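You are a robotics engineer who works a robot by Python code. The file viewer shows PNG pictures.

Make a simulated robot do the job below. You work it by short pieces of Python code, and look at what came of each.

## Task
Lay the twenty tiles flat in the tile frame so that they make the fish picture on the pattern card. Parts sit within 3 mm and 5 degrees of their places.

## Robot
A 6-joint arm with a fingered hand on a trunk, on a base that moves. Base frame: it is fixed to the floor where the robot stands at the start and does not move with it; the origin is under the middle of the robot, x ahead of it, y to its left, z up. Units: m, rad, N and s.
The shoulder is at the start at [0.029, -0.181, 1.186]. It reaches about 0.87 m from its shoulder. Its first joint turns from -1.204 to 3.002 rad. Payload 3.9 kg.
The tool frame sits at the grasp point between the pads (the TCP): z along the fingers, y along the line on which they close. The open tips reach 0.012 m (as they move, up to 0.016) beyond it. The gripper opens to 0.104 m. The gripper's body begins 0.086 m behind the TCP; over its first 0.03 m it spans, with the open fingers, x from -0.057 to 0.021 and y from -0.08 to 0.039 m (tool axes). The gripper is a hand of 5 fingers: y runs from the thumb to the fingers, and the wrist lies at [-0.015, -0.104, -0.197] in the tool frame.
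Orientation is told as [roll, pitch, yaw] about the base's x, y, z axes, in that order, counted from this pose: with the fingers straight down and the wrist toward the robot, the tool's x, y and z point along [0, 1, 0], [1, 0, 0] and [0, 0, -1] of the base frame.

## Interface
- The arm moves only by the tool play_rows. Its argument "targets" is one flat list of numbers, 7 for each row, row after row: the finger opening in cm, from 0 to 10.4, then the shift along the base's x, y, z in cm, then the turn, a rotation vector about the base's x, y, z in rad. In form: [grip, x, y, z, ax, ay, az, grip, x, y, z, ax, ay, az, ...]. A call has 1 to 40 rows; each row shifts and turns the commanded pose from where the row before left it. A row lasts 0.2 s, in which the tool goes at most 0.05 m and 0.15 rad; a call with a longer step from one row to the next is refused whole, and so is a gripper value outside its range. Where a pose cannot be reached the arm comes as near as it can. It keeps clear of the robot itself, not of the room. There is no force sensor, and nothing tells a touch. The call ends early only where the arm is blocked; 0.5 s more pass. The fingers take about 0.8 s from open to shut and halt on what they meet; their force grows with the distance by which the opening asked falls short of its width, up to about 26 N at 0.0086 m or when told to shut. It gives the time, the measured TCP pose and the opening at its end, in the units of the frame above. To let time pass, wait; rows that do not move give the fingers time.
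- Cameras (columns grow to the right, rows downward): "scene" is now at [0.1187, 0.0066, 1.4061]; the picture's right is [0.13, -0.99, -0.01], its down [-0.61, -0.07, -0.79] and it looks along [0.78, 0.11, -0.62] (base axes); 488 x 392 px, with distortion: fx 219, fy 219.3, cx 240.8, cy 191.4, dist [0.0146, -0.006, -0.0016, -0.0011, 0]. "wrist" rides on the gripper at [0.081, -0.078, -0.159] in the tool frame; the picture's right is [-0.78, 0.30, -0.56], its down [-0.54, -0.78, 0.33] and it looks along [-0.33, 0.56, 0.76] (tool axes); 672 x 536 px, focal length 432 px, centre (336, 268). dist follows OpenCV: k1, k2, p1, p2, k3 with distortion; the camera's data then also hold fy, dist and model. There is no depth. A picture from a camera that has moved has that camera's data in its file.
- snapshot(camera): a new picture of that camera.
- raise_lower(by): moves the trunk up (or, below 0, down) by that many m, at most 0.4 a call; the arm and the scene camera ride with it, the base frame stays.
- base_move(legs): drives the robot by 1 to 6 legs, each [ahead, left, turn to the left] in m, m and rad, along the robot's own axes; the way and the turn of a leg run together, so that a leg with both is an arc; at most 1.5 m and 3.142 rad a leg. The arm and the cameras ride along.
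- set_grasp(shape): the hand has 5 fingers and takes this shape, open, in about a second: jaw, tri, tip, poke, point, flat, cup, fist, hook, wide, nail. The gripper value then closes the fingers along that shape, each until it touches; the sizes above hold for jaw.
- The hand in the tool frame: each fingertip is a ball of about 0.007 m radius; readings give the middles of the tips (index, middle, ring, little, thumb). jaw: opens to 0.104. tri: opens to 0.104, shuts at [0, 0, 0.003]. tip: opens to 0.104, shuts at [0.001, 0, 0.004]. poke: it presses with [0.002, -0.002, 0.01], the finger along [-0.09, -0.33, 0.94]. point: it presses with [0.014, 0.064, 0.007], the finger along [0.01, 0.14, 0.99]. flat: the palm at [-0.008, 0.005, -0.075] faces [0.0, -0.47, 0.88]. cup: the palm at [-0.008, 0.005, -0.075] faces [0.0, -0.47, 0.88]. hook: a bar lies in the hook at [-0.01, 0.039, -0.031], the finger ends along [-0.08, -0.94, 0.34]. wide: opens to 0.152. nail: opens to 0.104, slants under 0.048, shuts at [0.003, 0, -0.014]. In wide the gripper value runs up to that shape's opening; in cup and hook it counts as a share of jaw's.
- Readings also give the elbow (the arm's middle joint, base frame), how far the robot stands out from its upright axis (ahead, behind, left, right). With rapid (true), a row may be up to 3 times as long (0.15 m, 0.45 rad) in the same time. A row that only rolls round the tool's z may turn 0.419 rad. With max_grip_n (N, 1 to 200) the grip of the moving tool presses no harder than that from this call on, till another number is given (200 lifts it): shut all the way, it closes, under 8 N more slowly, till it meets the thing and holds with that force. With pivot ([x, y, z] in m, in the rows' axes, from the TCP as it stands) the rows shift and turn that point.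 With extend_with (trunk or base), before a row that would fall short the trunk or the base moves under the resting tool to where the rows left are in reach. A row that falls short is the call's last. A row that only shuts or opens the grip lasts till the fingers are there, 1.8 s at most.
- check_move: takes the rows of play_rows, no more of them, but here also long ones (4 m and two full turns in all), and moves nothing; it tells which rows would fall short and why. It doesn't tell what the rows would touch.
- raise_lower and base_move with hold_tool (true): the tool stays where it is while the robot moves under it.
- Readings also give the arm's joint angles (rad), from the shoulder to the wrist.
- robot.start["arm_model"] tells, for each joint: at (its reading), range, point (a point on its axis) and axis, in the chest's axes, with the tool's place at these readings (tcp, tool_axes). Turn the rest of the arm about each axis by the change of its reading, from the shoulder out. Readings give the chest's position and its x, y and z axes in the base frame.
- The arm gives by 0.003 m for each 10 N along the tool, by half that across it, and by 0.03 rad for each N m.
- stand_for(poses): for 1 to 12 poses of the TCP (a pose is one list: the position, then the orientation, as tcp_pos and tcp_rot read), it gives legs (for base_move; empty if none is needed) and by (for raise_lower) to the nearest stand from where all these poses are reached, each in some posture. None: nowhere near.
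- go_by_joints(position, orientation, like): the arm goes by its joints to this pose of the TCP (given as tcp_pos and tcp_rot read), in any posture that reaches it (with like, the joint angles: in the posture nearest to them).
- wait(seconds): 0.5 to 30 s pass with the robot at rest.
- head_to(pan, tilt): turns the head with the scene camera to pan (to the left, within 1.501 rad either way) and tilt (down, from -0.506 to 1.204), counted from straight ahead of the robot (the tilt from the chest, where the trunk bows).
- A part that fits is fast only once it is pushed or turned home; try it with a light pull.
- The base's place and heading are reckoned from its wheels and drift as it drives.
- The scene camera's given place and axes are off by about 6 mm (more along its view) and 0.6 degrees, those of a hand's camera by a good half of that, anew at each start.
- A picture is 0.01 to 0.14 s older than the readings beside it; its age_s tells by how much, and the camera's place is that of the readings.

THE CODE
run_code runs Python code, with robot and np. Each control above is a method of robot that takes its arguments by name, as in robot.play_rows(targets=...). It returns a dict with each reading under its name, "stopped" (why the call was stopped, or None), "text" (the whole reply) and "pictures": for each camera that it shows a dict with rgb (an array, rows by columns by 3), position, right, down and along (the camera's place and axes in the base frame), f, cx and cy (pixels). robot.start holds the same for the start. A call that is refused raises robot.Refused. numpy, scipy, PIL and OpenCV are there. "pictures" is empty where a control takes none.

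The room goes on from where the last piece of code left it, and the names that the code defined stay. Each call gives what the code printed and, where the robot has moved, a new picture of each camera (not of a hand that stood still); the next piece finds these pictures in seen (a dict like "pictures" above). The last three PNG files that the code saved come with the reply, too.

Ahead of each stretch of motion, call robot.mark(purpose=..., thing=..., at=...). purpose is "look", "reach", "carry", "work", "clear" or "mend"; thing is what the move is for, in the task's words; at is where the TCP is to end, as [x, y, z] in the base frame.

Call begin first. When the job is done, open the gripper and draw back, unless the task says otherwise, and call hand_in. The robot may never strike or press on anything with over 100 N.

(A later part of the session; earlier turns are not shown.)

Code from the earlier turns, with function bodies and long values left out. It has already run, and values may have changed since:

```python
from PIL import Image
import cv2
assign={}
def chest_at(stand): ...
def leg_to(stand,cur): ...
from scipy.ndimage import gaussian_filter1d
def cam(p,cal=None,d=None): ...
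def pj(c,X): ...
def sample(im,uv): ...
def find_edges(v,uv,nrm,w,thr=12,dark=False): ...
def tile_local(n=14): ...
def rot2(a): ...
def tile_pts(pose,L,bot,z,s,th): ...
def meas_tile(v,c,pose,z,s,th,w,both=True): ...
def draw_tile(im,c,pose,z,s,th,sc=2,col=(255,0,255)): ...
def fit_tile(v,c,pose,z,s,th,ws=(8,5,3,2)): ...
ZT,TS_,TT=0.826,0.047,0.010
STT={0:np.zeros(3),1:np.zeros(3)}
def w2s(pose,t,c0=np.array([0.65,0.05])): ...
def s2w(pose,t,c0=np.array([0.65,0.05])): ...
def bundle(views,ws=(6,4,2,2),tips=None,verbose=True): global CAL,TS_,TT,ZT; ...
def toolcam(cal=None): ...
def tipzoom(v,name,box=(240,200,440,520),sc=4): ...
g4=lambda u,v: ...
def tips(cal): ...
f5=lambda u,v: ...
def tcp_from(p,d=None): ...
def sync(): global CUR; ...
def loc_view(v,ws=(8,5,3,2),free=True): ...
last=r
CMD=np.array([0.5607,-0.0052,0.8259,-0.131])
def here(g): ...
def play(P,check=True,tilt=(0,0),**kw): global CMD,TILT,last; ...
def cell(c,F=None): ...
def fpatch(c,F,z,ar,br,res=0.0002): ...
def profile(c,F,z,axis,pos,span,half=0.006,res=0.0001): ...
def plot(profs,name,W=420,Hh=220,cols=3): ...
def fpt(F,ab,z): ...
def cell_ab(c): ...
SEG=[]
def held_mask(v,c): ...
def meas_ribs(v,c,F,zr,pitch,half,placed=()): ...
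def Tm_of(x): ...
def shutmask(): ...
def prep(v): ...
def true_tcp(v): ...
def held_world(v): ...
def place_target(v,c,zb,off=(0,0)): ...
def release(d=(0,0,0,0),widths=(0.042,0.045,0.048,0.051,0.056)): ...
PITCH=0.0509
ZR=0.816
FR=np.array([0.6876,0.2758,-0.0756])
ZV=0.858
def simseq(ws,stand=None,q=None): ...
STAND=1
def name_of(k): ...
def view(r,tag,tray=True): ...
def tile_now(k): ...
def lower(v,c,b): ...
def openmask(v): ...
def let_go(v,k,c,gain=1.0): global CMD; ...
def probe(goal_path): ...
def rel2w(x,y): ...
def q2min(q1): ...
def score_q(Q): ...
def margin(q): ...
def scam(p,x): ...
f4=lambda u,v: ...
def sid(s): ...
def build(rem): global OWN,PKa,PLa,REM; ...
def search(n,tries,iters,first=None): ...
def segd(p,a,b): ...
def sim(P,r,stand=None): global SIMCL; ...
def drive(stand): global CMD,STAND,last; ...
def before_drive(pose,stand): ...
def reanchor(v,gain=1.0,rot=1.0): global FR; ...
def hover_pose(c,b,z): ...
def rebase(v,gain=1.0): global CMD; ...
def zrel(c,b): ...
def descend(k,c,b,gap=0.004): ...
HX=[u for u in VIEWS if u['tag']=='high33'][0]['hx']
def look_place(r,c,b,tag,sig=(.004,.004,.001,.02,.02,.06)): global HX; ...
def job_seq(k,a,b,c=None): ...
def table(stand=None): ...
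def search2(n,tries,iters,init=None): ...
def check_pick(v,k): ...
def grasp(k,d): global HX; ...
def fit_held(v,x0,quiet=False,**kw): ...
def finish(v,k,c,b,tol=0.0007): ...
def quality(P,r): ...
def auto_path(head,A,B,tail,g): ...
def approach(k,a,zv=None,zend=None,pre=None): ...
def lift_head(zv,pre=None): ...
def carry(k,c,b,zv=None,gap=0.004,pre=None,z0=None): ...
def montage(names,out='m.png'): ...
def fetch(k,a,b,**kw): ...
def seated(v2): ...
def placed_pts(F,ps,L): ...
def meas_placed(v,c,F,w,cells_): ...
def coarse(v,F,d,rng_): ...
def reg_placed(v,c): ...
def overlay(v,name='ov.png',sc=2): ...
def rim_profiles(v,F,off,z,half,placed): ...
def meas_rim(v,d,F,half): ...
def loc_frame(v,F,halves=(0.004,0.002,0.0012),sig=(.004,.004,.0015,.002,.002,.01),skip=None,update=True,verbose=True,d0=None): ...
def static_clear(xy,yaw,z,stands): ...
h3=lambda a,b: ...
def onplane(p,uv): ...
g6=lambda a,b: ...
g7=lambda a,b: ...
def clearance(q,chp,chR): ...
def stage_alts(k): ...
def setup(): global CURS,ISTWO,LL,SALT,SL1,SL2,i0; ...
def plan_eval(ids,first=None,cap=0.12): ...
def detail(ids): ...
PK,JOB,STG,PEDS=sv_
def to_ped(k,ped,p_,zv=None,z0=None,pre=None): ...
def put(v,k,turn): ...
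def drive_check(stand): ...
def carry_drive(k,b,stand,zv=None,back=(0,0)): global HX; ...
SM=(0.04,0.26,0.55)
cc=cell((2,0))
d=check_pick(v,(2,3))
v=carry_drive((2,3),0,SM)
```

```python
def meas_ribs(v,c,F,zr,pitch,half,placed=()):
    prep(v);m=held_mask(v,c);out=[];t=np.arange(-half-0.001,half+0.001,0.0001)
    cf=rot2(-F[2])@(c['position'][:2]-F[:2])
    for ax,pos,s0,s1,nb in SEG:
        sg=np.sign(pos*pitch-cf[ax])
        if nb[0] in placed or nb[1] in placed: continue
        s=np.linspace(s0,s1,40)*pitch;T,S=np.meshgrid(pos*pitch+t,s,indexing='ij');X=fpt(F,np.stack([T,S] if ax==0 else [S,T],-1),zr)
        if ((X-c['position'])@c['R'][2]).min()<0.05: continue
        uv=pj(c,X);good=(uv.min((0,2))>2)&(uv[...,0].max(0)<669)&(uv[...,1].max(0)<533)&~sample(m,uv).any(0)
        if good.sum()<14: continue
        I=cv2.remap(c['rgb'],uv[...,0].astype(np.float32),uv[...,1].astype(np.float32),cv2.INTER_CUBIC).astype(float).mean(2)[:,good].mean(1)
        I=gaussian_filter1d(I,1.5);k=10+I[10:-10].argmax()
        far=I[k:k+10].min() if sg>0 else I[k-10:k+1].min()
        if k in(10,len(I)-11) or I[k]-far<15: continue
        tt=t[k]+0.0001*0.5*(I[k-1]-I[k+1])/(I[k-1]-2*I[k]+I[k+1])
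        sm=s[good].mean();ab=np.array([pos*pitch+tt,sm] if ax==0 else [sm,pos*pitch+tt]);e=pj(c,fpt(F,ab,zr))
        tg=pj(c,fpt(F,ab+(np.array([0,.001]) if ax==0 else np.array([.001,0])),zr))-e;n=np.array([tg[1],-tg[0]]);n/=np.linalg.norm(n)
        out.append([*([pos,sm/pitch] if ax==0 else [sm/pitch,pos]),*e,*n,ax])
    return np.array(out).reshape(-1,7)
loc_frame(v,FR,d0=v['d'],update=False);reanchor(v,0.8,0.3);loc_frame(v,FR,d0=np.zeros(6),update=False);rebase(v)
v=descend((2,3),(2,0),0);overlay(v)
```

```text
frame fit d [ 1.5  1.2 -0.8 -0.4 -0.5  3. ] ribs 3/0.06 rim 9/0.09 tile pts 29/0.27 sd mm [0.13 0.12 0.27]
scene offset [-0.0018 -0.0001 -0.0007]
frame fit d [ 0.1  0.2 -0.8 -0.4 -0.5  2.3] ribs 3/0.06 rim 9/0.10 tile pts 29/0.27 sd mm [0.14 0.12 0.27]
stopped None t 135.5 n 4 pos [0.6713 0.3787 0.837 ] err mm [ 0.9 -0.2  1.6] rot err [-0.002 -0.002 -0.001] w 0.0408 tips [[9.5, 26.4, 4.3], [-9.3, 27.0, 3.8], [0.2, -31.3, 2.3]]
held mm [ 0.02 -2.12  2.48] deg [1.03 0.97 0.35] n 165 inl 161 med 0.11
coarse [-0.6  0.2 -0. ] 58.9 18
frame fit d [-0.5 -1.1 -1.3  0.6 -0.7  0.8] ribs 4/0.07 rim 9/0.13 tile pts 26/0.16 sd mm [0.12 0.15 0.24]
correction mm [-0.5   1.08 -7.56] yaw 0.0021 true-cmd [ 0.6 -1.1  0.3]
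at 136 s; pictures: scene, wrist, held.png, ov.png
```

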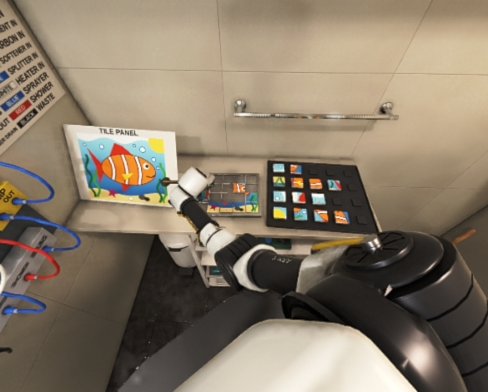

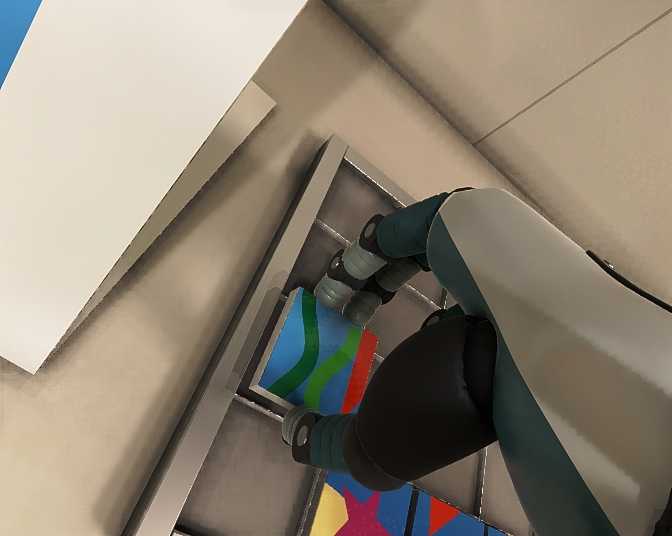

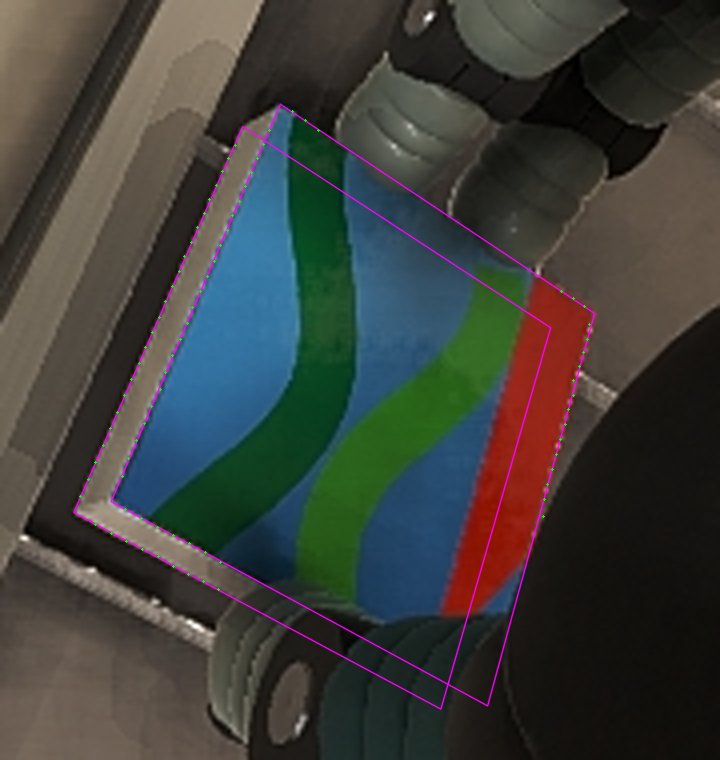

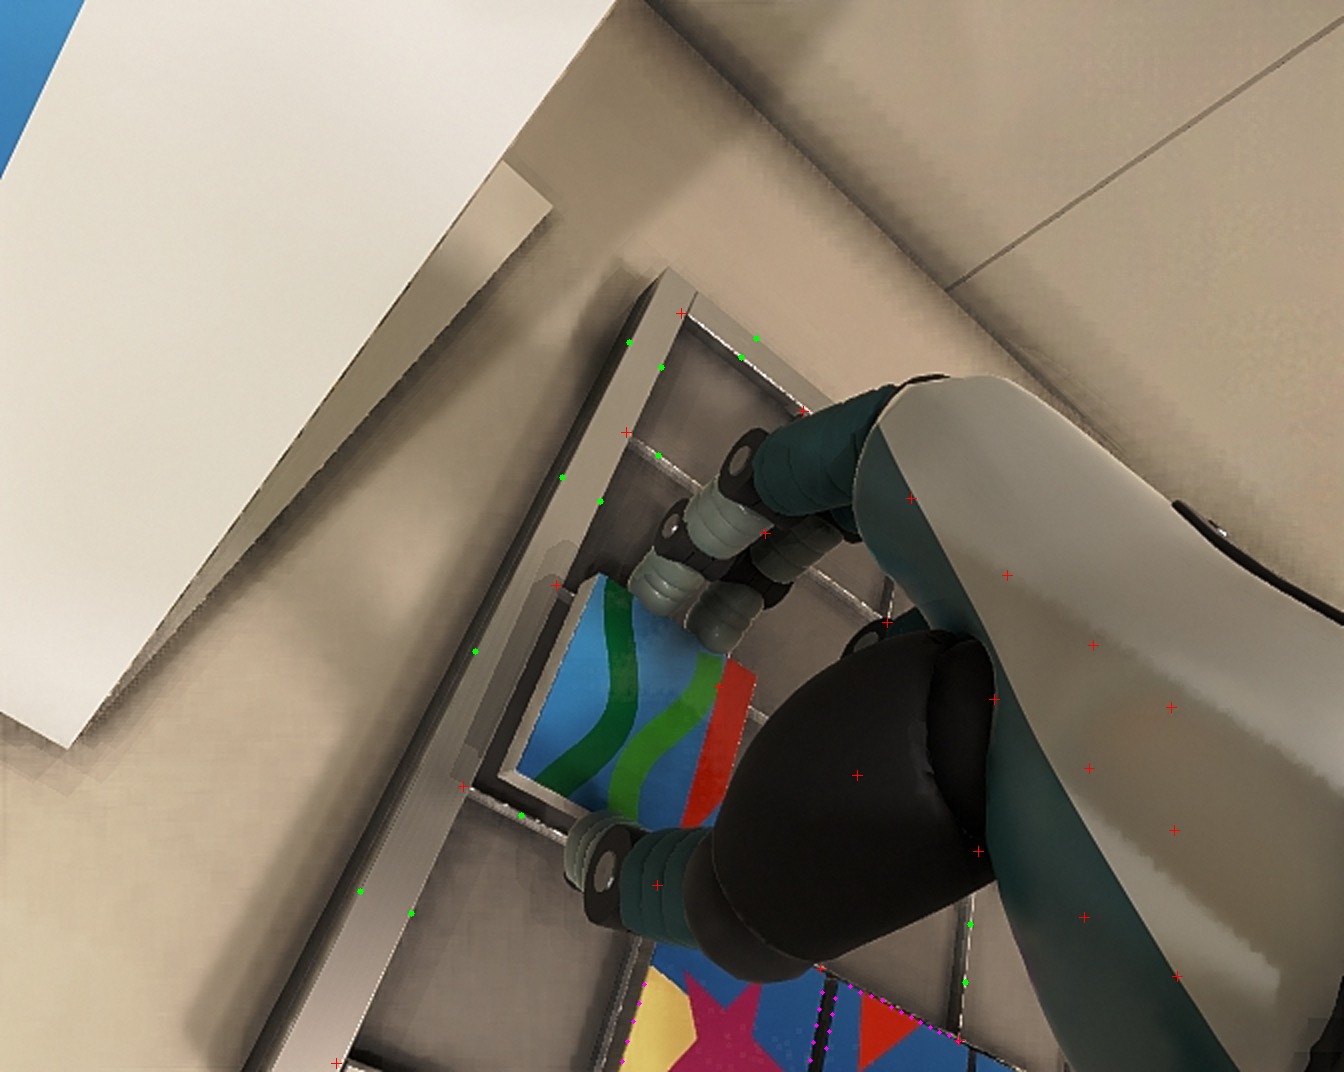

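```python
v2=finish(v,(2,3),(2,0),0);montage(['before.png','held.png']);seated(v2)
JOB[0,2]=[(0,1),(-1,0)];JOB[1,4]=[(1,1)];table()
```

```text
stopped None t 136.4 n 3 pos [0.6692 0.3809 0.8266] err mm [-0.7  0.9 -1.3] rot err [ 0.001  0.002 -0.002] w 0.0408 tips [[9.5, 26.4, 4.3], [-9.3, 27.0, 3.8], [0.2, -31.3, 2.3]]
held mm [ 0.02 -2.07  2.43] deg [1.08 0.88 0.23] n 157 inl 148 med 0.2
coarse [ 1.4 -2.2 -0. ] 59.4 19
frame fit d [ 0.8 -1.3  1.3 -0.2 -1.3 -1.7] ribs 2/0.04 rim 9/0.24 tile pts 24/0.17 sd mm [0.28 0.18 0.29]
correction mm [ 0.45 -0.6   0.03] yaw 0.0012 true-cmd [ 0.1 -0.5  0.2]
stopped None t 138.1 n 5 pos [0.6696 0.3807 0.8269] err mm [-0.8  1.3 -0.9] rot err [ 0.001  0.002 -0.003] w 0.0557 tips [[9.1, 35.3, 3.9], [-8.3, 35.2, 3.6], [0.1, -35.9, 3.5]]
coarse [ 1.4 -2.2 -0. ] 58.7 18
frame fit d [ 0.9 -1.8  0.8 -0.2 -1.2 -1.7] ribs 2/0.05 rim 9/0.19 tile pts 24/0.24 sd mm [0.28 0.17 0.29]
held mm [-0.04 -2.14  7.67] deg [ 0.38  0.36 -0.1 ] n 155 inl 153 med 0.11
placed (2, 0) off mm [-0.01 -0.05] yaw deg 0.27 top z 0.8201 tilt deg [ 0.37 -0.44]
SEATED
(1, 1) ((2, 2), 1) [((0, 1), 'm0.40 det-0.020 el0.95 dq0.17')]
(1, 3) ((1, 0), 0) [((0, 0), 'm0.18 det-0.010 el0.50 dq0.18')]
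(2, 0) ((0, 3), 1) [((-1, 0), 'm0.23 det-0.022 el0.76 dq0.17')]
(2, 1) ((0, 2), 3) [((1, 0), 'm0.21 det-0.016 el0.56 dq0.23')]
(3, 2) ((1, 1), 3) [((1, 0), 'm0.32 det-0.008 el0.79 dq0.35')]
(3, 3) ((2, 3), 3) [((1, 0), 'm0.40 det-0.003 el0.95 dq0.62')]
(0, 2) ((1, 4), 1) [((-1, 0), 'm0.06 det-0.028 el1.19 dq0.16')]
at 138 s; pictures: scene, wrist, m.png
```

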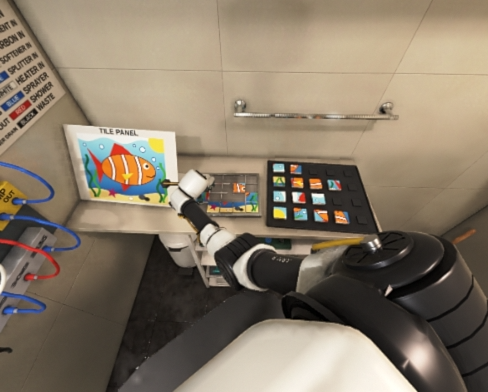

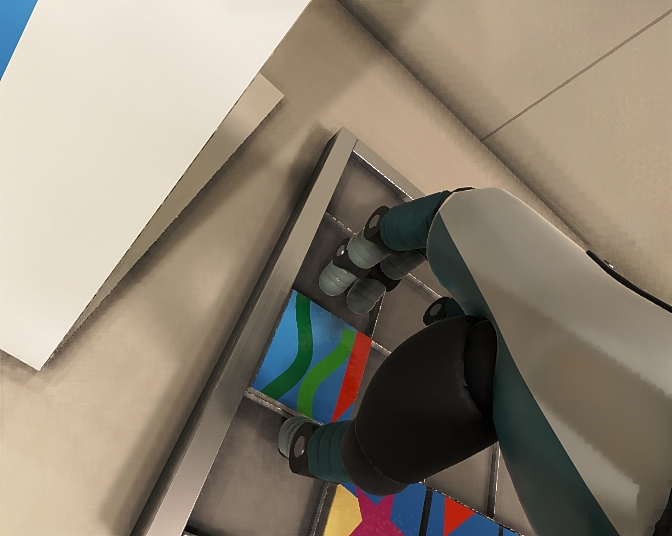

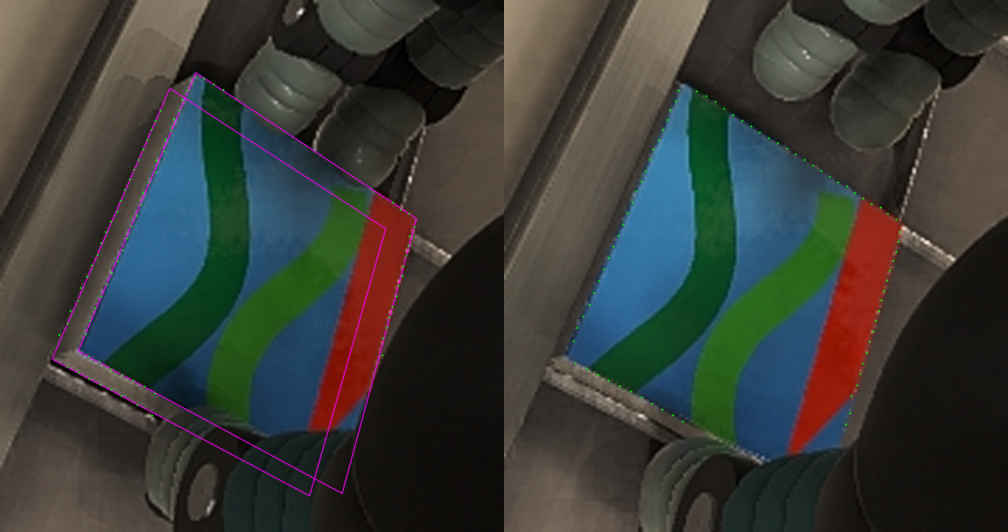

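```python
def overlay(v,name='ov.png',sc=1.5):
    c=cam(v['p'],d=v['d']);im=cv2.resize(v['p']['rgb'],None,fx=sc,fy=sc,interpolation=cv2.INTER_CUBIC)
    for o in v.get('ribs',[]): cv2.circle(im,tuple(int(a) for a in (o[2:4]+.5)*sc),2,(0,255,0),-1)
    for o in v.get('tpts',[]): cv2.circle(im,tuple(int(a) for a in (o[2:4]+.5)*sc),1,(255,0,255),-1)
    for i in range(5):
        for j in range(6):
            X=fpt(FR,np.array([2-i,2.5-j])*PITCH,ZR)
            if (X-c['position'])@c['R'][2]>0.03: cv2.drawMarker(im,tuple(int(a) for a in (pj(c,X)+.5)*sc),(255,0,0),cv2.MARKER_CROSS,8,1)
    Image.fromarray(im).save(name)
def fetch(k,a,b,za=None,**kw):
    v=approach(k,a,zv=za);d=check_pick(v,k)
    if np.abs(d[:3]).max()>0.005: raise RuntimeError('pick far off')
    grasp(k,d);v=carry(k,assign[k][0],b,**kw);montage(['pick.png','shut.png','held.png']);overlay(v);return v
def done(v,k,b):
    v2=finish(v,k,assign[k][0],b);montage(['before.png','held.png'],'m0.png')
    if not seated(v2): raise RuntimeError('check seating')
    print('-----');return v2
v=fetch((1,1),0,1)
```

```text
path (0, 1, 0) quality 0.14 ik err 0.0000, margin 0.14, det -0.0193, max dq 0.09 | rail 0.113(palm) wall 0.114(knuckle) card 0.052(palm)
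stopped None t 141.7 n 16 pos [ 0.7197 -0.0284  0.8287] err mm [-0.8  0.1  2. ] rot err [-0.003 -0.001  0.006] w 0.0614 tips [[9.2, 38.2, 3.8], [-7.4, 38.1, 3.7], [-0.1, -39.3, 3.1]]
tray fit d [-0.2  1.  -2.7 -2.2  1.1 -0.9] 299 0.16
held mm [-0.72  1.42  3.15] deg [0.05 0.32 0.38] n 206 inl 204 med 0.11
pick error mm [ 1.3 -0.9 -0.7] yaw -0.007 (tray: z 2.7) tilt [-0.005  0.   ] true-cmd [-1.2  0.7 -0.6]
stopped None t 143.3 n 2 pos [ 0.7222 -0.029   0.8266] err mm [0.3 0.4 0.6] rot err [-0.003 -0.001  0.001] w 0.0433 tips [[7.3, 27.7, 4.2], [-9.4, 28.4, 4.3], [0.5, -29.8, 2.6]]
held mm [ 0.12 -0.6   1.58] deg [ 0.23 -0.25  0.84] n 157 inl 157 med 0.13
path (0, 1, 0) quality 0.35 ik err 0.0000, margin 0.40, det -0.0196, max dq 0.15 | rail 0.111(palm) wall 0.113(knuckle) card 0.122(knuckle)
stopped None t 147.5 n 19 pos [0.6606 0.2789 0.835 ] err mm [-0.1  0.7  0.5] rot err [ 0.002 -0.006  0.002] w 0.0426 tips [[9.3, 27.1, 4.1], [-7.9, 27.3, 3.6], [-1.7, -30.5, 2.9]]
held mm [-0.38 -0.65  1.88] deg [ 1.01  0.58 -1.77] n 156 inl 134 med 0.23
coarse [ 0.6 -1.  -0. ] 56.7 167
frame fit d [ 0.3 -1.3  1.1 -0.4 -0.6  1.9] ribs 2/0.15 rim 9/0.40 tile pts 189/0.13 sd mm [0.1  0.11 0.15]
correction mm [-0.58  0.6  -7.96] yaw -0.0497 true-cmd [ 0.2 -0.5  1.6]
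at 148 s; pictures: scene, wrist, m.png, ov.png
```

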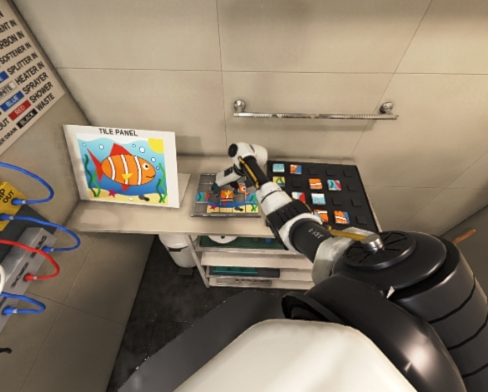

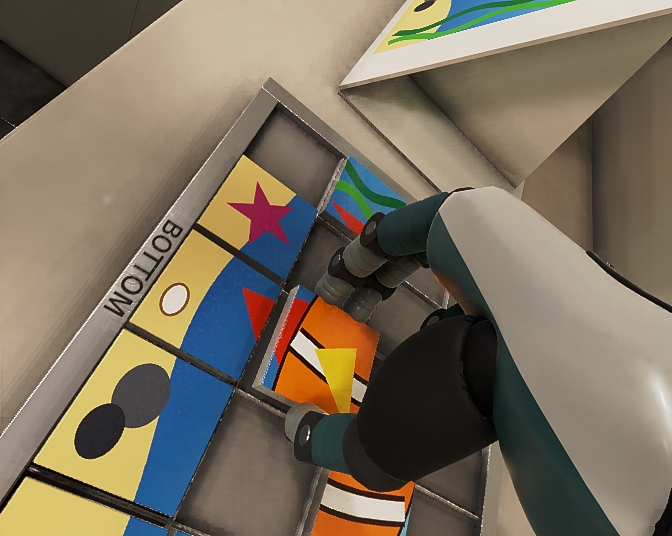

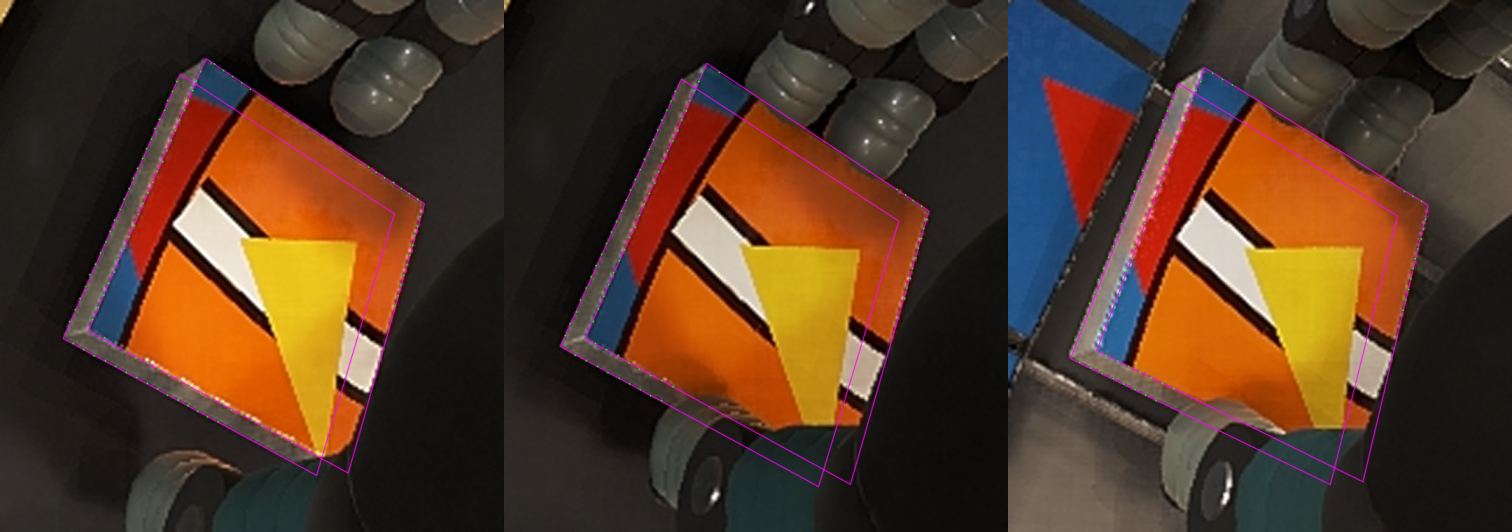

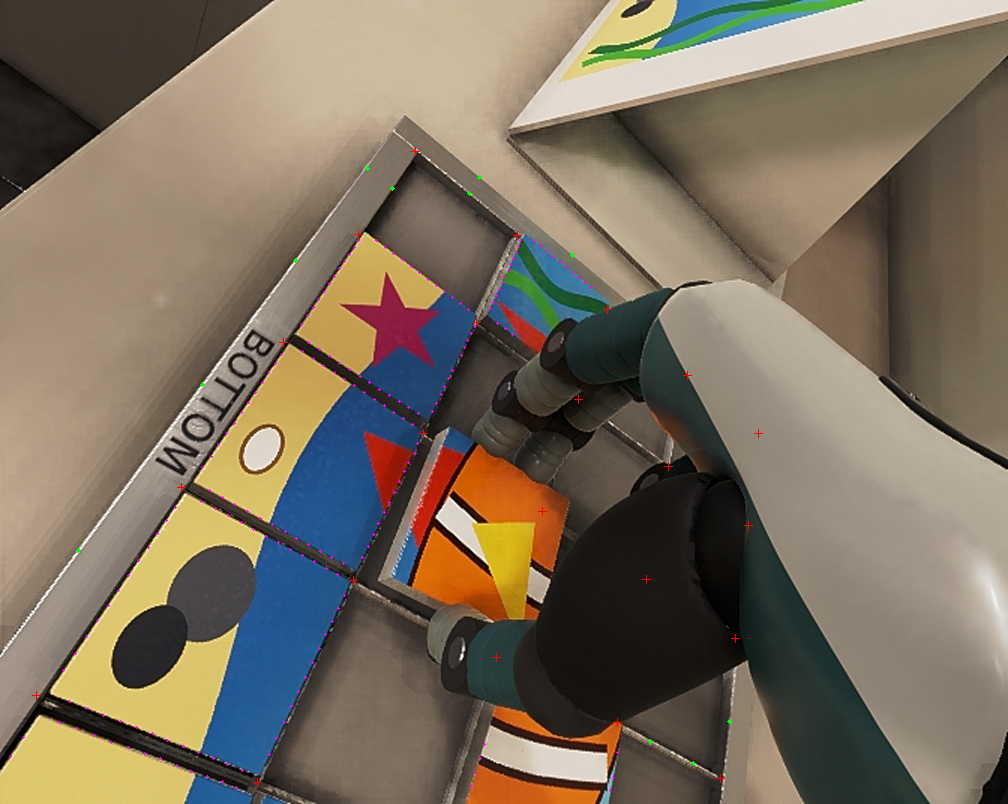

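```python
YB=0.0
def place_target(v,c,zb,off=(0,0)):
    top,R=held_world(v);bot=top-R[:,2]*TT*0.7;cc=cell(c);p,Rt=true_tcp(v)
    yaw=np.arctan2(R[1,0],R[0,0]);dy=(cc[2]-0.3*v['hx'][5]*(abs(v['hx'][5])>0.015)-yaw+np.pi/4)%(np.pi/2)-np.pi/4
    arm=(bot-p)[:2];d=np.r_[cc[:2]-p[:2]-rot2(dy)@arm,zb-(top[2]-TT)]
    print('correction mm',(d*1000).round(2),'yaw',round(dy,4),'true-cmd',((p-CMD[:3])*1000).round(1))
    return np.r_[CMD[:3]+d,CMD[3]+dy]
v['g']=place_target(v,(2,2),zrel((2,2),1))
v2=done(v,(1,1),1)
```

```text
correction mm [-0.55  0.61 -7.96] yaw -0.0405 true-cmd [ 0.2 -0.5  1.6]
stopped None t 148.6 n 3 pos [0.6604 0.2789 0.827 ] err mm [0.3 0.1 0.5] rot err [ 0.003 -0.003 -0.002] w 0.0416 tips [[9.3, 27.1, 4.1], [-8.8, 28.7, 4.3], [-0.8, -30.9, 2.7]]
held mm [ 0.02 -1.13  2.04] deg [ 0.93  1.41 -0.26] n 163 inl 143 med 0.26
coarse [ 0.2 -0.6 -0. ] 57.0 164
frame fit d [-0.2 -0.4 -0.2  0.4 -0.6  1.3] ribs 2/0.09 rim 7/0.78 tile pts 178/0.15 sd mm [0.1  0.11 0.18]
correction mm [0.58 0.11 1.36] yaw 0.0215 true-cmd [ 0.1 -0.1  0.4]
stopped None t 149.0 n 1 pos [0.6608 0.2791 0.8278] err mm [ 0.   0.2 -0. ] rot err [ 0.003 -0.005 -0.007] w 0.0416 tips [[9.3, 27.1, 4.1], [-8.8, 28.7, 4.3], [-0.8, -30.9, 2.7]]
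held mm [ 0.05 -1.16  2.05] deg [ 0.92  1.44 -0.14] n 164 inl 143 med 0.25
coarse [-0.2 -1.  -0. ] 57.1 165
frame fit d [-0.7 -0.7  0.2  0.2 -0.2 -2.1] ribs 2/0.11 rim 8/0.63 tile pts 179/0.16 sd mm [0.1  0.11 0.18]
correction mm [0.59 0.54 0.19] yaw 0.0109 true-cmd [-0.5 -0.7  0.2]
stopped None t 150.7 n 5 pos [0.6613 0.2807 0.8279] err mm [-0.1  1.2  0.1] rot err [ 0.004 -0.005 -0.001] w 0.0556 tips [[8.6, 34.8, 3.9], [-7.5, 35.4, 4.2], [0.1, -37.0, 2.6]]
coarse [ 0.2 -1.4 -0. ] 56.3 162
frame fit d [ 0.  -1.8  0.8  0.6  0.4  3.1] ribs 2/0.10 rim 9/0.56 tile pts 176/0.15 sd mm [0.1  0.11 0.16]
held mm [-0.43 -1.26  8.53] deg [ 0.26 -0.6   0.25] n 158 inl 153 med 0.11
placed (2, 2) off mm [0.59 0.33] yaw deg 0.26 top z 0.8201 tilt deg [-0.33 -0.06]
SEATED
-----
at 151 s; pictures: scene, wrist, m0.png
```

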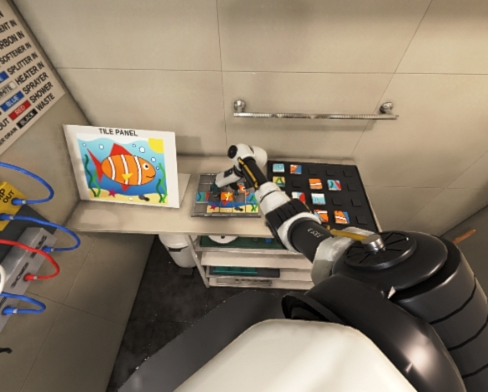

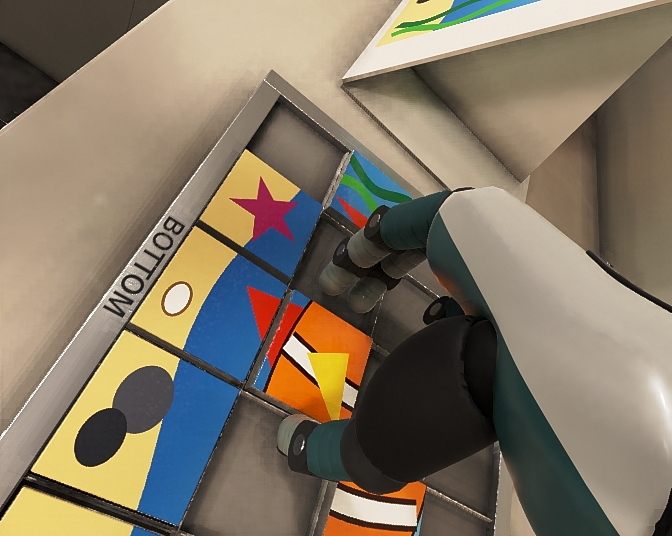

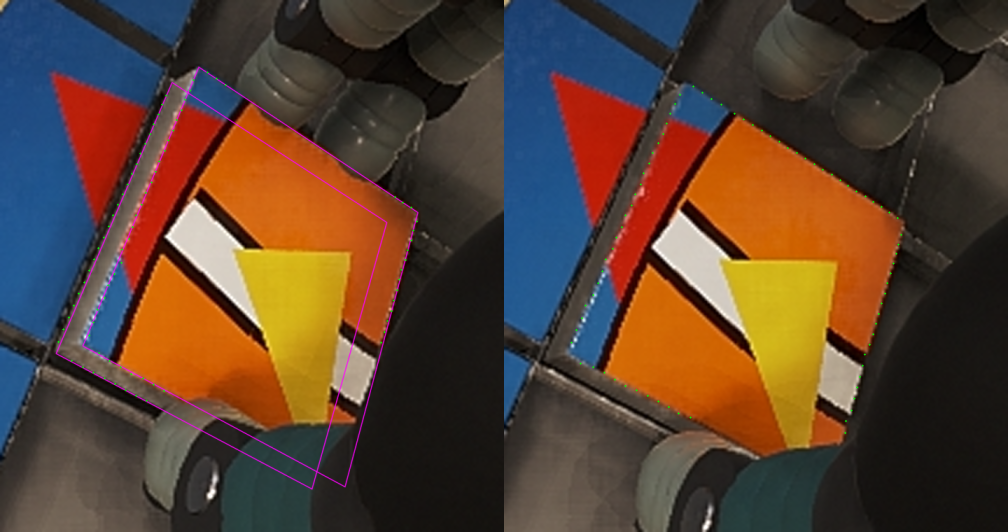

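```python
v=fetch((3,2),1,0)
```

```text
path (0, 1, 0) quality 0.20 ik err 0.0000, margin 0.41, det -0.0108, max dq 0.21 | rail 0.116(wrist) wall 0.190(palm) card 0.122(knuckle)
stopped None t 154.2 n 15 pos [ 0.5481 -0.0831  0.8253] err mm [ 1.  -0.3 -1.4] rot err [ 0.003 -0.005  0.001] w 0.0618 tips [[9.0, 38.4, 4.1], [-8.2, 37.7, 3.4], [-0.9, -39.7, 3.2]]
tray fit d [-0.1  1.3 -0.2  1.9 -0.2 -0.3] 239 0.13
held mm [ 0.39 -1.18  2.23] deg [0.21 0.09 0.14] n 215 inl 188 med 0.19
pick error mm [-0.6 -1.1  0.2] yaw -0.002 (tray: z 1.9) tilt [ 0.003 -0.007] true-cmd [ 0.9  1.2 -1.4]
stopped None t 156.2 n 2 pos [ 0.5471 -0.0836  0.8266] err mm [ 0.6  0.2 -0.3] rot err [ 0.003 -0.005  0.002] w 0.0433 tips [[9.1, 28.0, 3.6], [-8.3, 27.9, 3.3], [0.4, -29.3, 3.7]]
held mm [ 0.12 -0.3   3.05] deg [-0.17  0.39 -0.01] n 169 inl 133 med 0.28
path (0, 1, 0) quality 0.12 ik err 0.0000, margin 0.32, det -0.0079, max dq 0.38 | rail 0.145(palm) wall 0.152(knuckle) card 0.066(cam)
stopped None t 160.6 n 17 pos [0.7162 0.3248 0.8358] err mm [ 0.7  0.5 -0.1] rot err [ 0.002 -0.001 -0.002] w 0.0434 tips [[9.1, 28.0, 3.6], [-8.3, 27.9, 3.3], [0.4, -29.3, 3.7]]
held mm [ 0.33 -0.63  3.07] deg [ 0.96 -0.3   0.16] n 170 inl 167 med 0.12
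coarse [-0.6 -1.  -0. ] 56.7 66
frame fit d [-0.5 -0.6 -0.6  0.2 -0.7 -1.9] ribs 4/0.12 rim 7/0.15 tile pts 75/0.14 sd mm [0.13 0.07 0.18]
correction mm [ 0.29  0.02 -7.13] yaw 0.0066 true-cmd [ 0.1 -0.3 -0.7]
at 161 s; pictures: scene, wrist, m.png, ov.png
```

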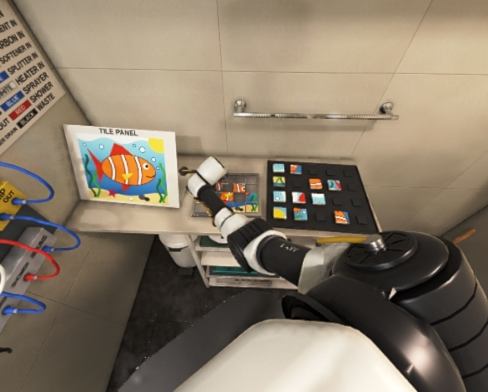

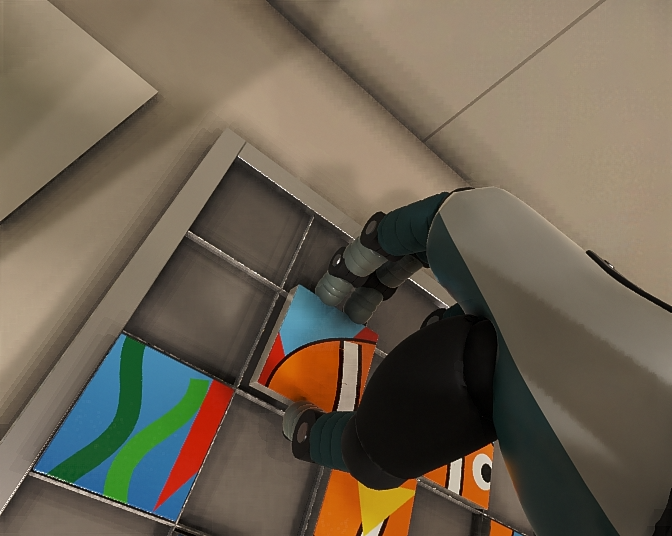

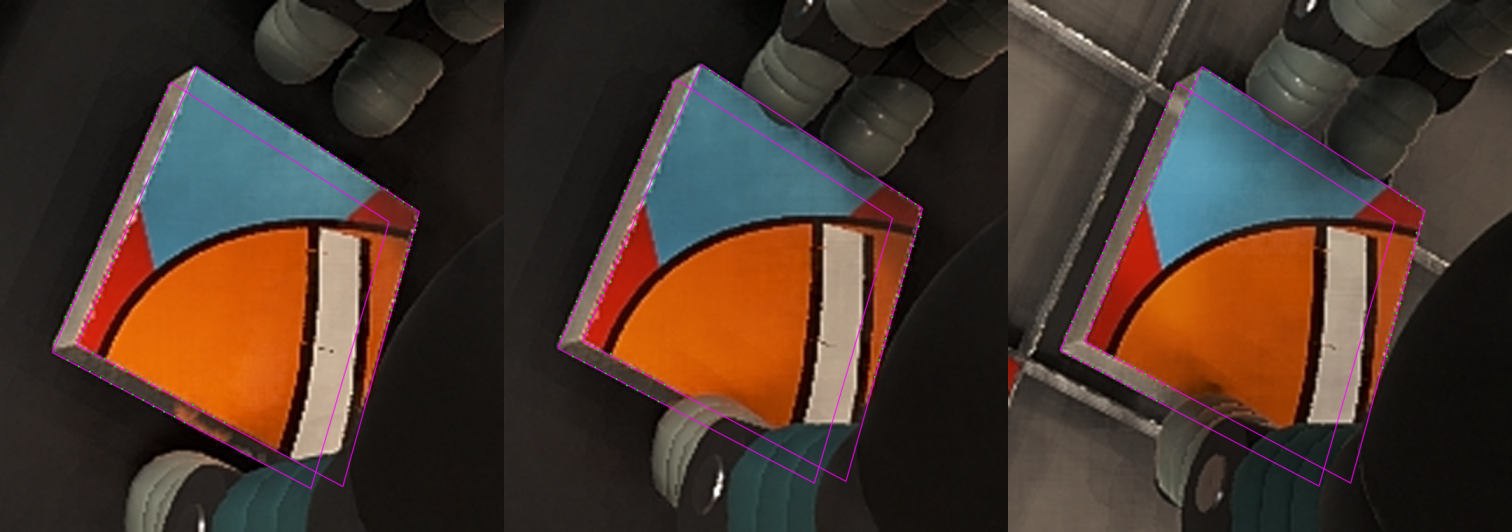

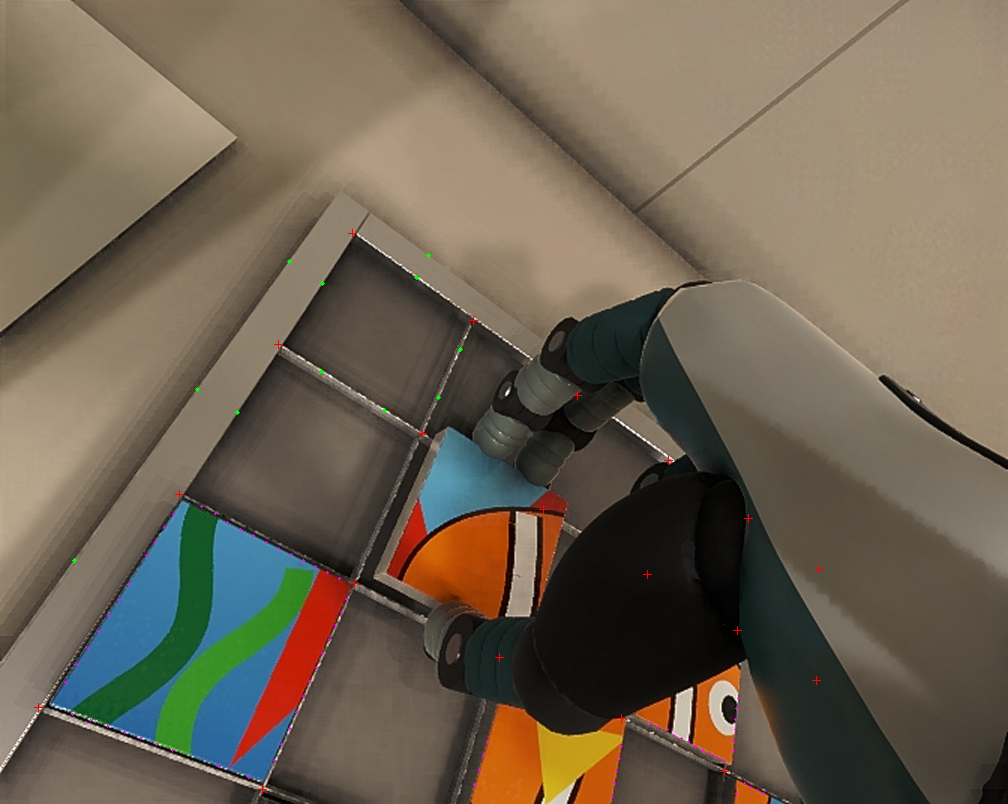

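```python
v2=done(v,(3,2),0);v=fetch((1,3),0,0)
```

```text
stopped None t 161.4 n 3 pos [0.7149 0.3236 0.8302] err mm [-0.9 -0.8  1.4] rot err [-0.005  0.001 -0.   ] w 0.0434 tips [[9.1, 28.0, 3.6], [-8.3, 27.9, 3.3], [0.4, -29.3, 3.7]]
held mm [ 0.31 -0.65  3.07] deg [ 1.01 -0.33  0.27] n 169 inl 165 med 0.11
coarse [ 0.6 -0.2 -0. ] 58.4 64
frame fit d [ 0.4 -0.7 -1.2  0.2 -0.5 -0.5] ribs 4/0.11 rim 6/0.17 tile pts 72/0.12 sd mm [0.13 0.07 0.18]
correction mm [ 0.63  1.32 -0.89] yaw -0.0005 true-cmd [-0.5 -1.5  0.2]
stopped None t 162.1 n 1 pos [0.7163 0.3266 0.8268] err mm [-0.1  1.  -1.1] rot err [-0.005  0.003  0.001] w 0.0434 tips [[9.1, 28.0, 3.6], [-8.3, 27.9, 3.3], [0.4, -29.3, 3.7]]
held mm [ 0.32 -0.63  3.05] deg [ 0.94 -0.37  0.11] n 166 inl 161 med 0.14
coarse [-0.2 -3.  -0. ] 57.5 64
frame fit d [-0.1 -2.1  0.5 -0.3 -0.7 -1.7] ribs 4/0.14 rim 6/0.17 tile pts 69/0.18 sd mm [0.14 0.07 0.19]
correction mm [-0.21 -0.2   0.74] yaw -0.0026 true-cmd [-0.3 -1.3 -0.5]
stopped None t 163.9 n 5 pos [0.7162 0.3265 0.8269] err mm [ 0.   1.1 -1. ] rot err [-0.005  0.002  0.003] w 0.0552 tips [[8.5, 35.4, 3.9], [-8.0, 35.0, 4.7], [-0.1, -35.8, 2.8]]
coarse [ 0.2 -2.6 -0. ] 56.4 62
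frame fit d [-0.1 -1.9  0.7 -0.2 -1.  -1.4] ribs 4/0.14 rim 7/0.15 tile pts 68/0.17 sd mm [0.14 0.07 0.18]
held mm [ 0.03 -0.24  7.79] deg [0.07 0.12 0.44] n 163 inl 156 med 0.1
placed (1, 1) off mm [0.51 0.34] yaw deg -0.15 top z 0.8199 tilt deg [0.16 0.14]
SEATED
-----
path (0, 1, 0) quality 0.15 ik err 0.0000, margin 0.33, det -0.0092, max dq 0.15 | rail 0.117(palm) wall 0.123(knuckle) card 0.065(cam)
stopped None t 168.1 n 18 pos [ 0.6975 -0.1856  0.8271] err mm [ 0.1 -1.4  0.4] rot err [-0.    -0.005 -0.003] w 0.0603 tips [[8.5, 37.5, 3.4], [-7.3, 36.9, 4.4], [0.1, -37.9, 3.0]]
tray fit d [-1.4  2.3 -2.1 -2.5 -6.7  1.6] 199 0.21
held mm [-0.8   0.31  2.69] deg [ 0.4   0.13 -0.  ] n 196 inl 181 med 0.14
pick error mm [ 0.2 -0.8 -0.3] yaw 0.0 (tray: z 2.3) tilt [-0.002 -0.012] true-cmd [-0.1  0.6 -1. ]
stopped None t 170.6 n 2 pos [ 0.6973 -0.1857  0.827 ] err mm [-0.3 -0.7  0.6] rot err [-0.001 -0.005 -0.004] w 0.0437 tips [[8.2, 29.1, 3.7], [-7.9, 28.3, 4.3], [2.1, -30.1, 3.1]]
held mm [1.01 0.03 2.49] deg [ 1.73 -0.02  0.42] n 177 inl 168 med 0.18
path (0, 1, 0) quality 0.17 ik err 0.0000, margin 0.19, det -0.0097, max dq 0.16 | rail 0.117(palm) wall 0.123(knuckle) card 0.045(palm)
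stopped None t 175.1 n 20 pos [0.7183 0.3768 0.8349] err mm [-0.6  2.5 -0.4] rot err [ 0.004 -0.002  0.003] w 0.0427 tips [[8.4, 27.9, 4.1], [-8.3, 27.6, 4.6], [0.2, -30.1, 2.9]]
held mm [ 0.8  -0.5   2.93] deg [ 1.22  1.05 -0.04] n 174 inl 169 med 0.14
coarse [-0.6 -2.2 -0. ] 59.1 33
frame fit d [ 0.3 -1.6  0.4 -0.1  0.1 -3.2] ribs 0 rim 5/0.14 tile pts 46/0.20 sd mm [0.24 0.17 0.33]
correction mm [ 1.26 -0.65 -2.79] yaw -0.0078 true-cmd [-0.6  0.7 -0.1]
at 175 s; pictures: scene, wrist, m0.png, m.png, ov.png
```

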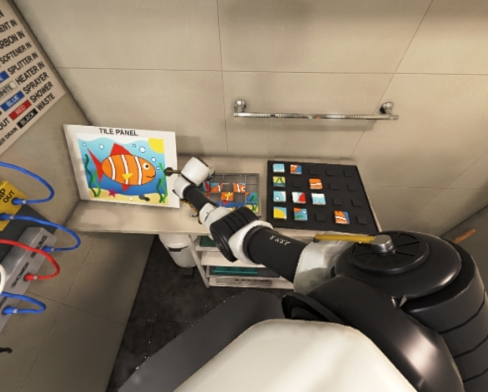

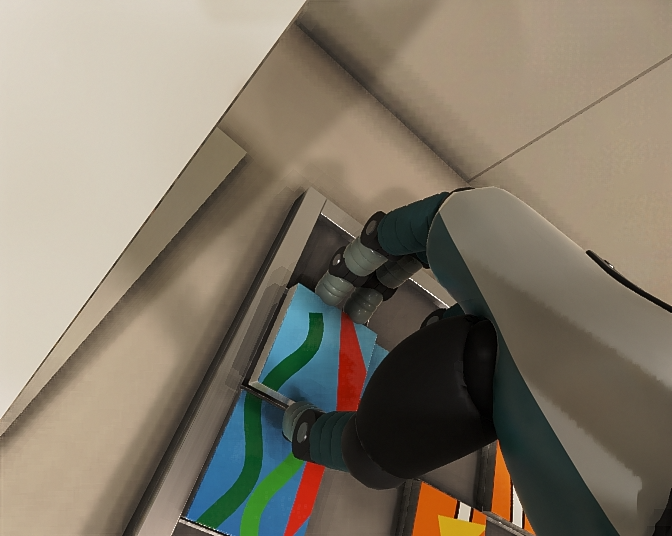

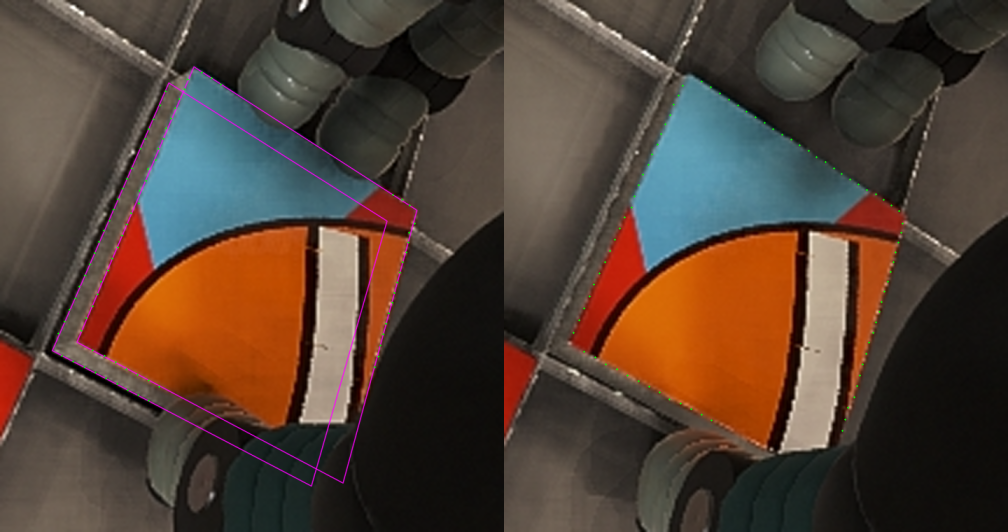

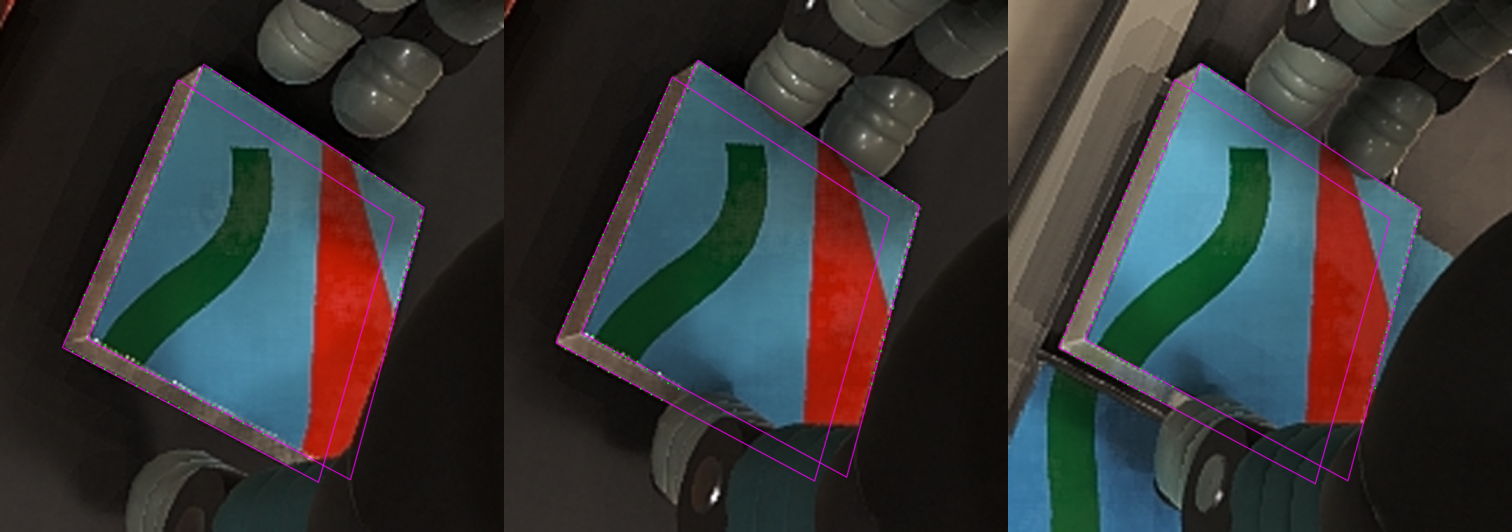

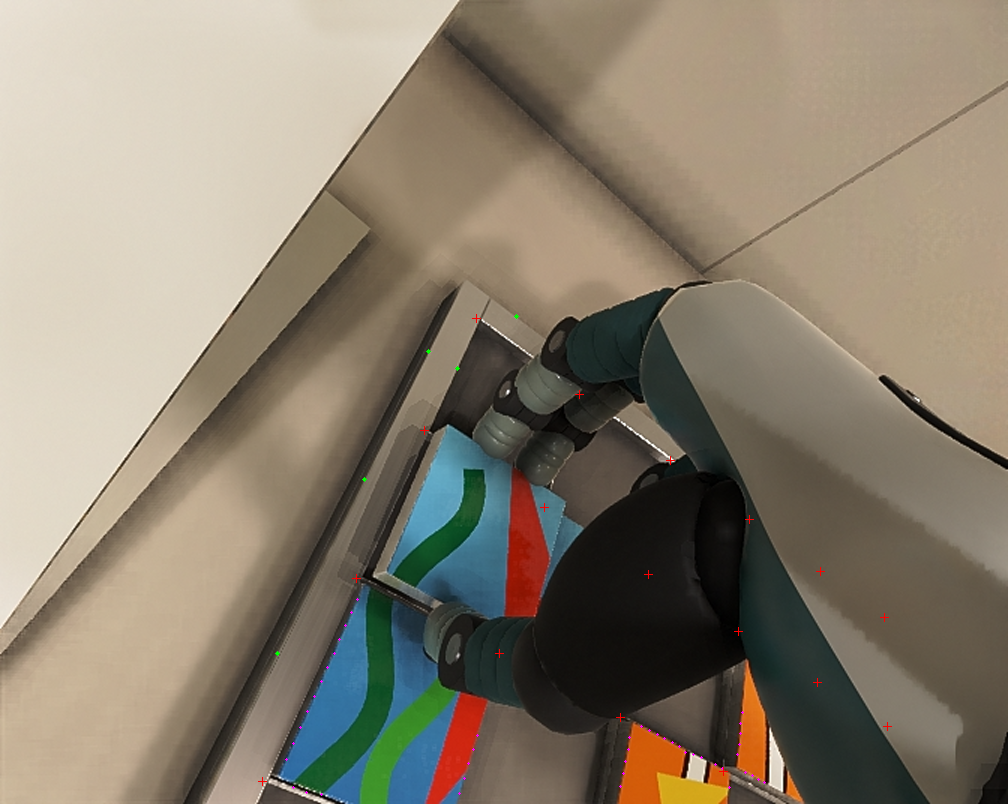

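```python
v2=done(v,(1,3),0);v=fetch((2,1),1,0)
```

```text
stopped None t 176.4 n 1 pos [0.7203 0.3748 0.8333] err mm [0.1 1.3 0.7] rot err [ 0.002 -0.001  0.003] w 0.0425 tips [[8.4, 27.9, 4.1], [-8.3, 27.6, 4.6], [0.2, -30.1, 2.9]]
held mm [ 0.82 -0.65  2.92] deg [ 1.04  1.19 -0.2 ] n 173 inl 167 med 0.15
coarse [-0.6 -1.  -0. ] 60.0 32
frame fit d [-0.2 -1.3 -0.9  0.6 -0.2 -2.9] ribs 0 rim 6/0.10 tile pts 45/0.22 sd mm [0.23 0.16 0.3 ]
correction mm [-0.2   0.79  0.11] yaw -0.0033 true-cmd [-0.3 -0.2 -0.2]
stopped None t 176.7 n 1 pos [0.7203 0.3747 0.8332] err mm [0.3 0.3 0.6] rot err [ 0.002 -0.001  0.006] w 0.0425 tips [[8.4, 27.9, 4.1], [-8.3, 27.6, 4.6], [0.2, -30.1, 2.9]]
held mm [ 0.81 -0.65  2.94] deg [ 1.    1.27 -0.18] n 174 inl 167 med 0.16
coarse [-1. -1. -0.] 60.0 32
frame fit d [-0.1 -1.5 -0.9  0.8 -0.2 -3.3] ribs 0 rim 6/0.08 tile pts 43/0.17 sd mm [0.23 0.17 0.3 ]
correction mm [-0.27  1.11  0.25] yaw -0.0023 true-cmd [-0.  -1.3 -0.4]
stopped None t 177.2 n 1 pos [0.7201 0.3763 0.8336] err mm [0.3 0.8 0.6] rot err [ 0.003  0.    -0.003] w 0.0423 tips [[8.4, 27.9, 4.1], [-9.1, 27.9, 3.8], [0.2, -30.1, 2.9]]
held mm [ 0.63 -0.62  2.93] deg [ 0.96  1.23 -0.6 ] n 173 inl 166 med 0.17
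coarse [-1. -1. -0.] 60.0 30
frame fit d [-0.7 -2.1 -1.3  0.7  0.1 -0.2] ribs 0 rim 6/0.05 tile pts 42/0.18 sd mm [0.23 0.15 0.3 ]
correction mm [0.36 0.12 0.26] yaw -0.0017 true-cmd [-0.4 -1.2 -0.7]
stopped None t 179.1 n 5 pos [0.7207 0.3764 0.8336] err mm [0.6 0.8 0.7] rot err [ 0.003 -0.001 -0.001] w 0.0557 tips [[8.9, 35.7, 4.3], [-9.7, 35.0, 4.5], [-0.4, -35.8, 3.0]]
coarse [-1.  -0.6 -0. ] 60.0 31
frame fit d [ 0.1 -1.8 -1.9 -0.2  0.5  0.9] ribs 1/0.00 rim 5/0.09 tile pts 38/0.25 sd mm [0.39 0.19 0.37]
held mm [ 1.38 -2.65  8.38] deg [-2.7   2.61 -1.27] n 155 inl 154 med 0.12
placed (1, 0) off mm [ 0.41 -0.4 ] yaw deg 0.75 top z 0.8234 tilt deg [-2.9  -2.55]
CHECK SEATING
Traceback (most recent call last):
  File "code83", line 2, in <module>
    v2=done(v,(1,3),0);v=fetch((2,1),1,0)
  File "code79", line 17, in done
    if not seated(v2): raise RuntimeError('check seating')
                       ^^^^^^^^^^^^^^^^^^^^^^^^^^^^^^^^^^^
RuntimeError: check seating
at 179 s; pictures: scene, wrist, m0.png
```

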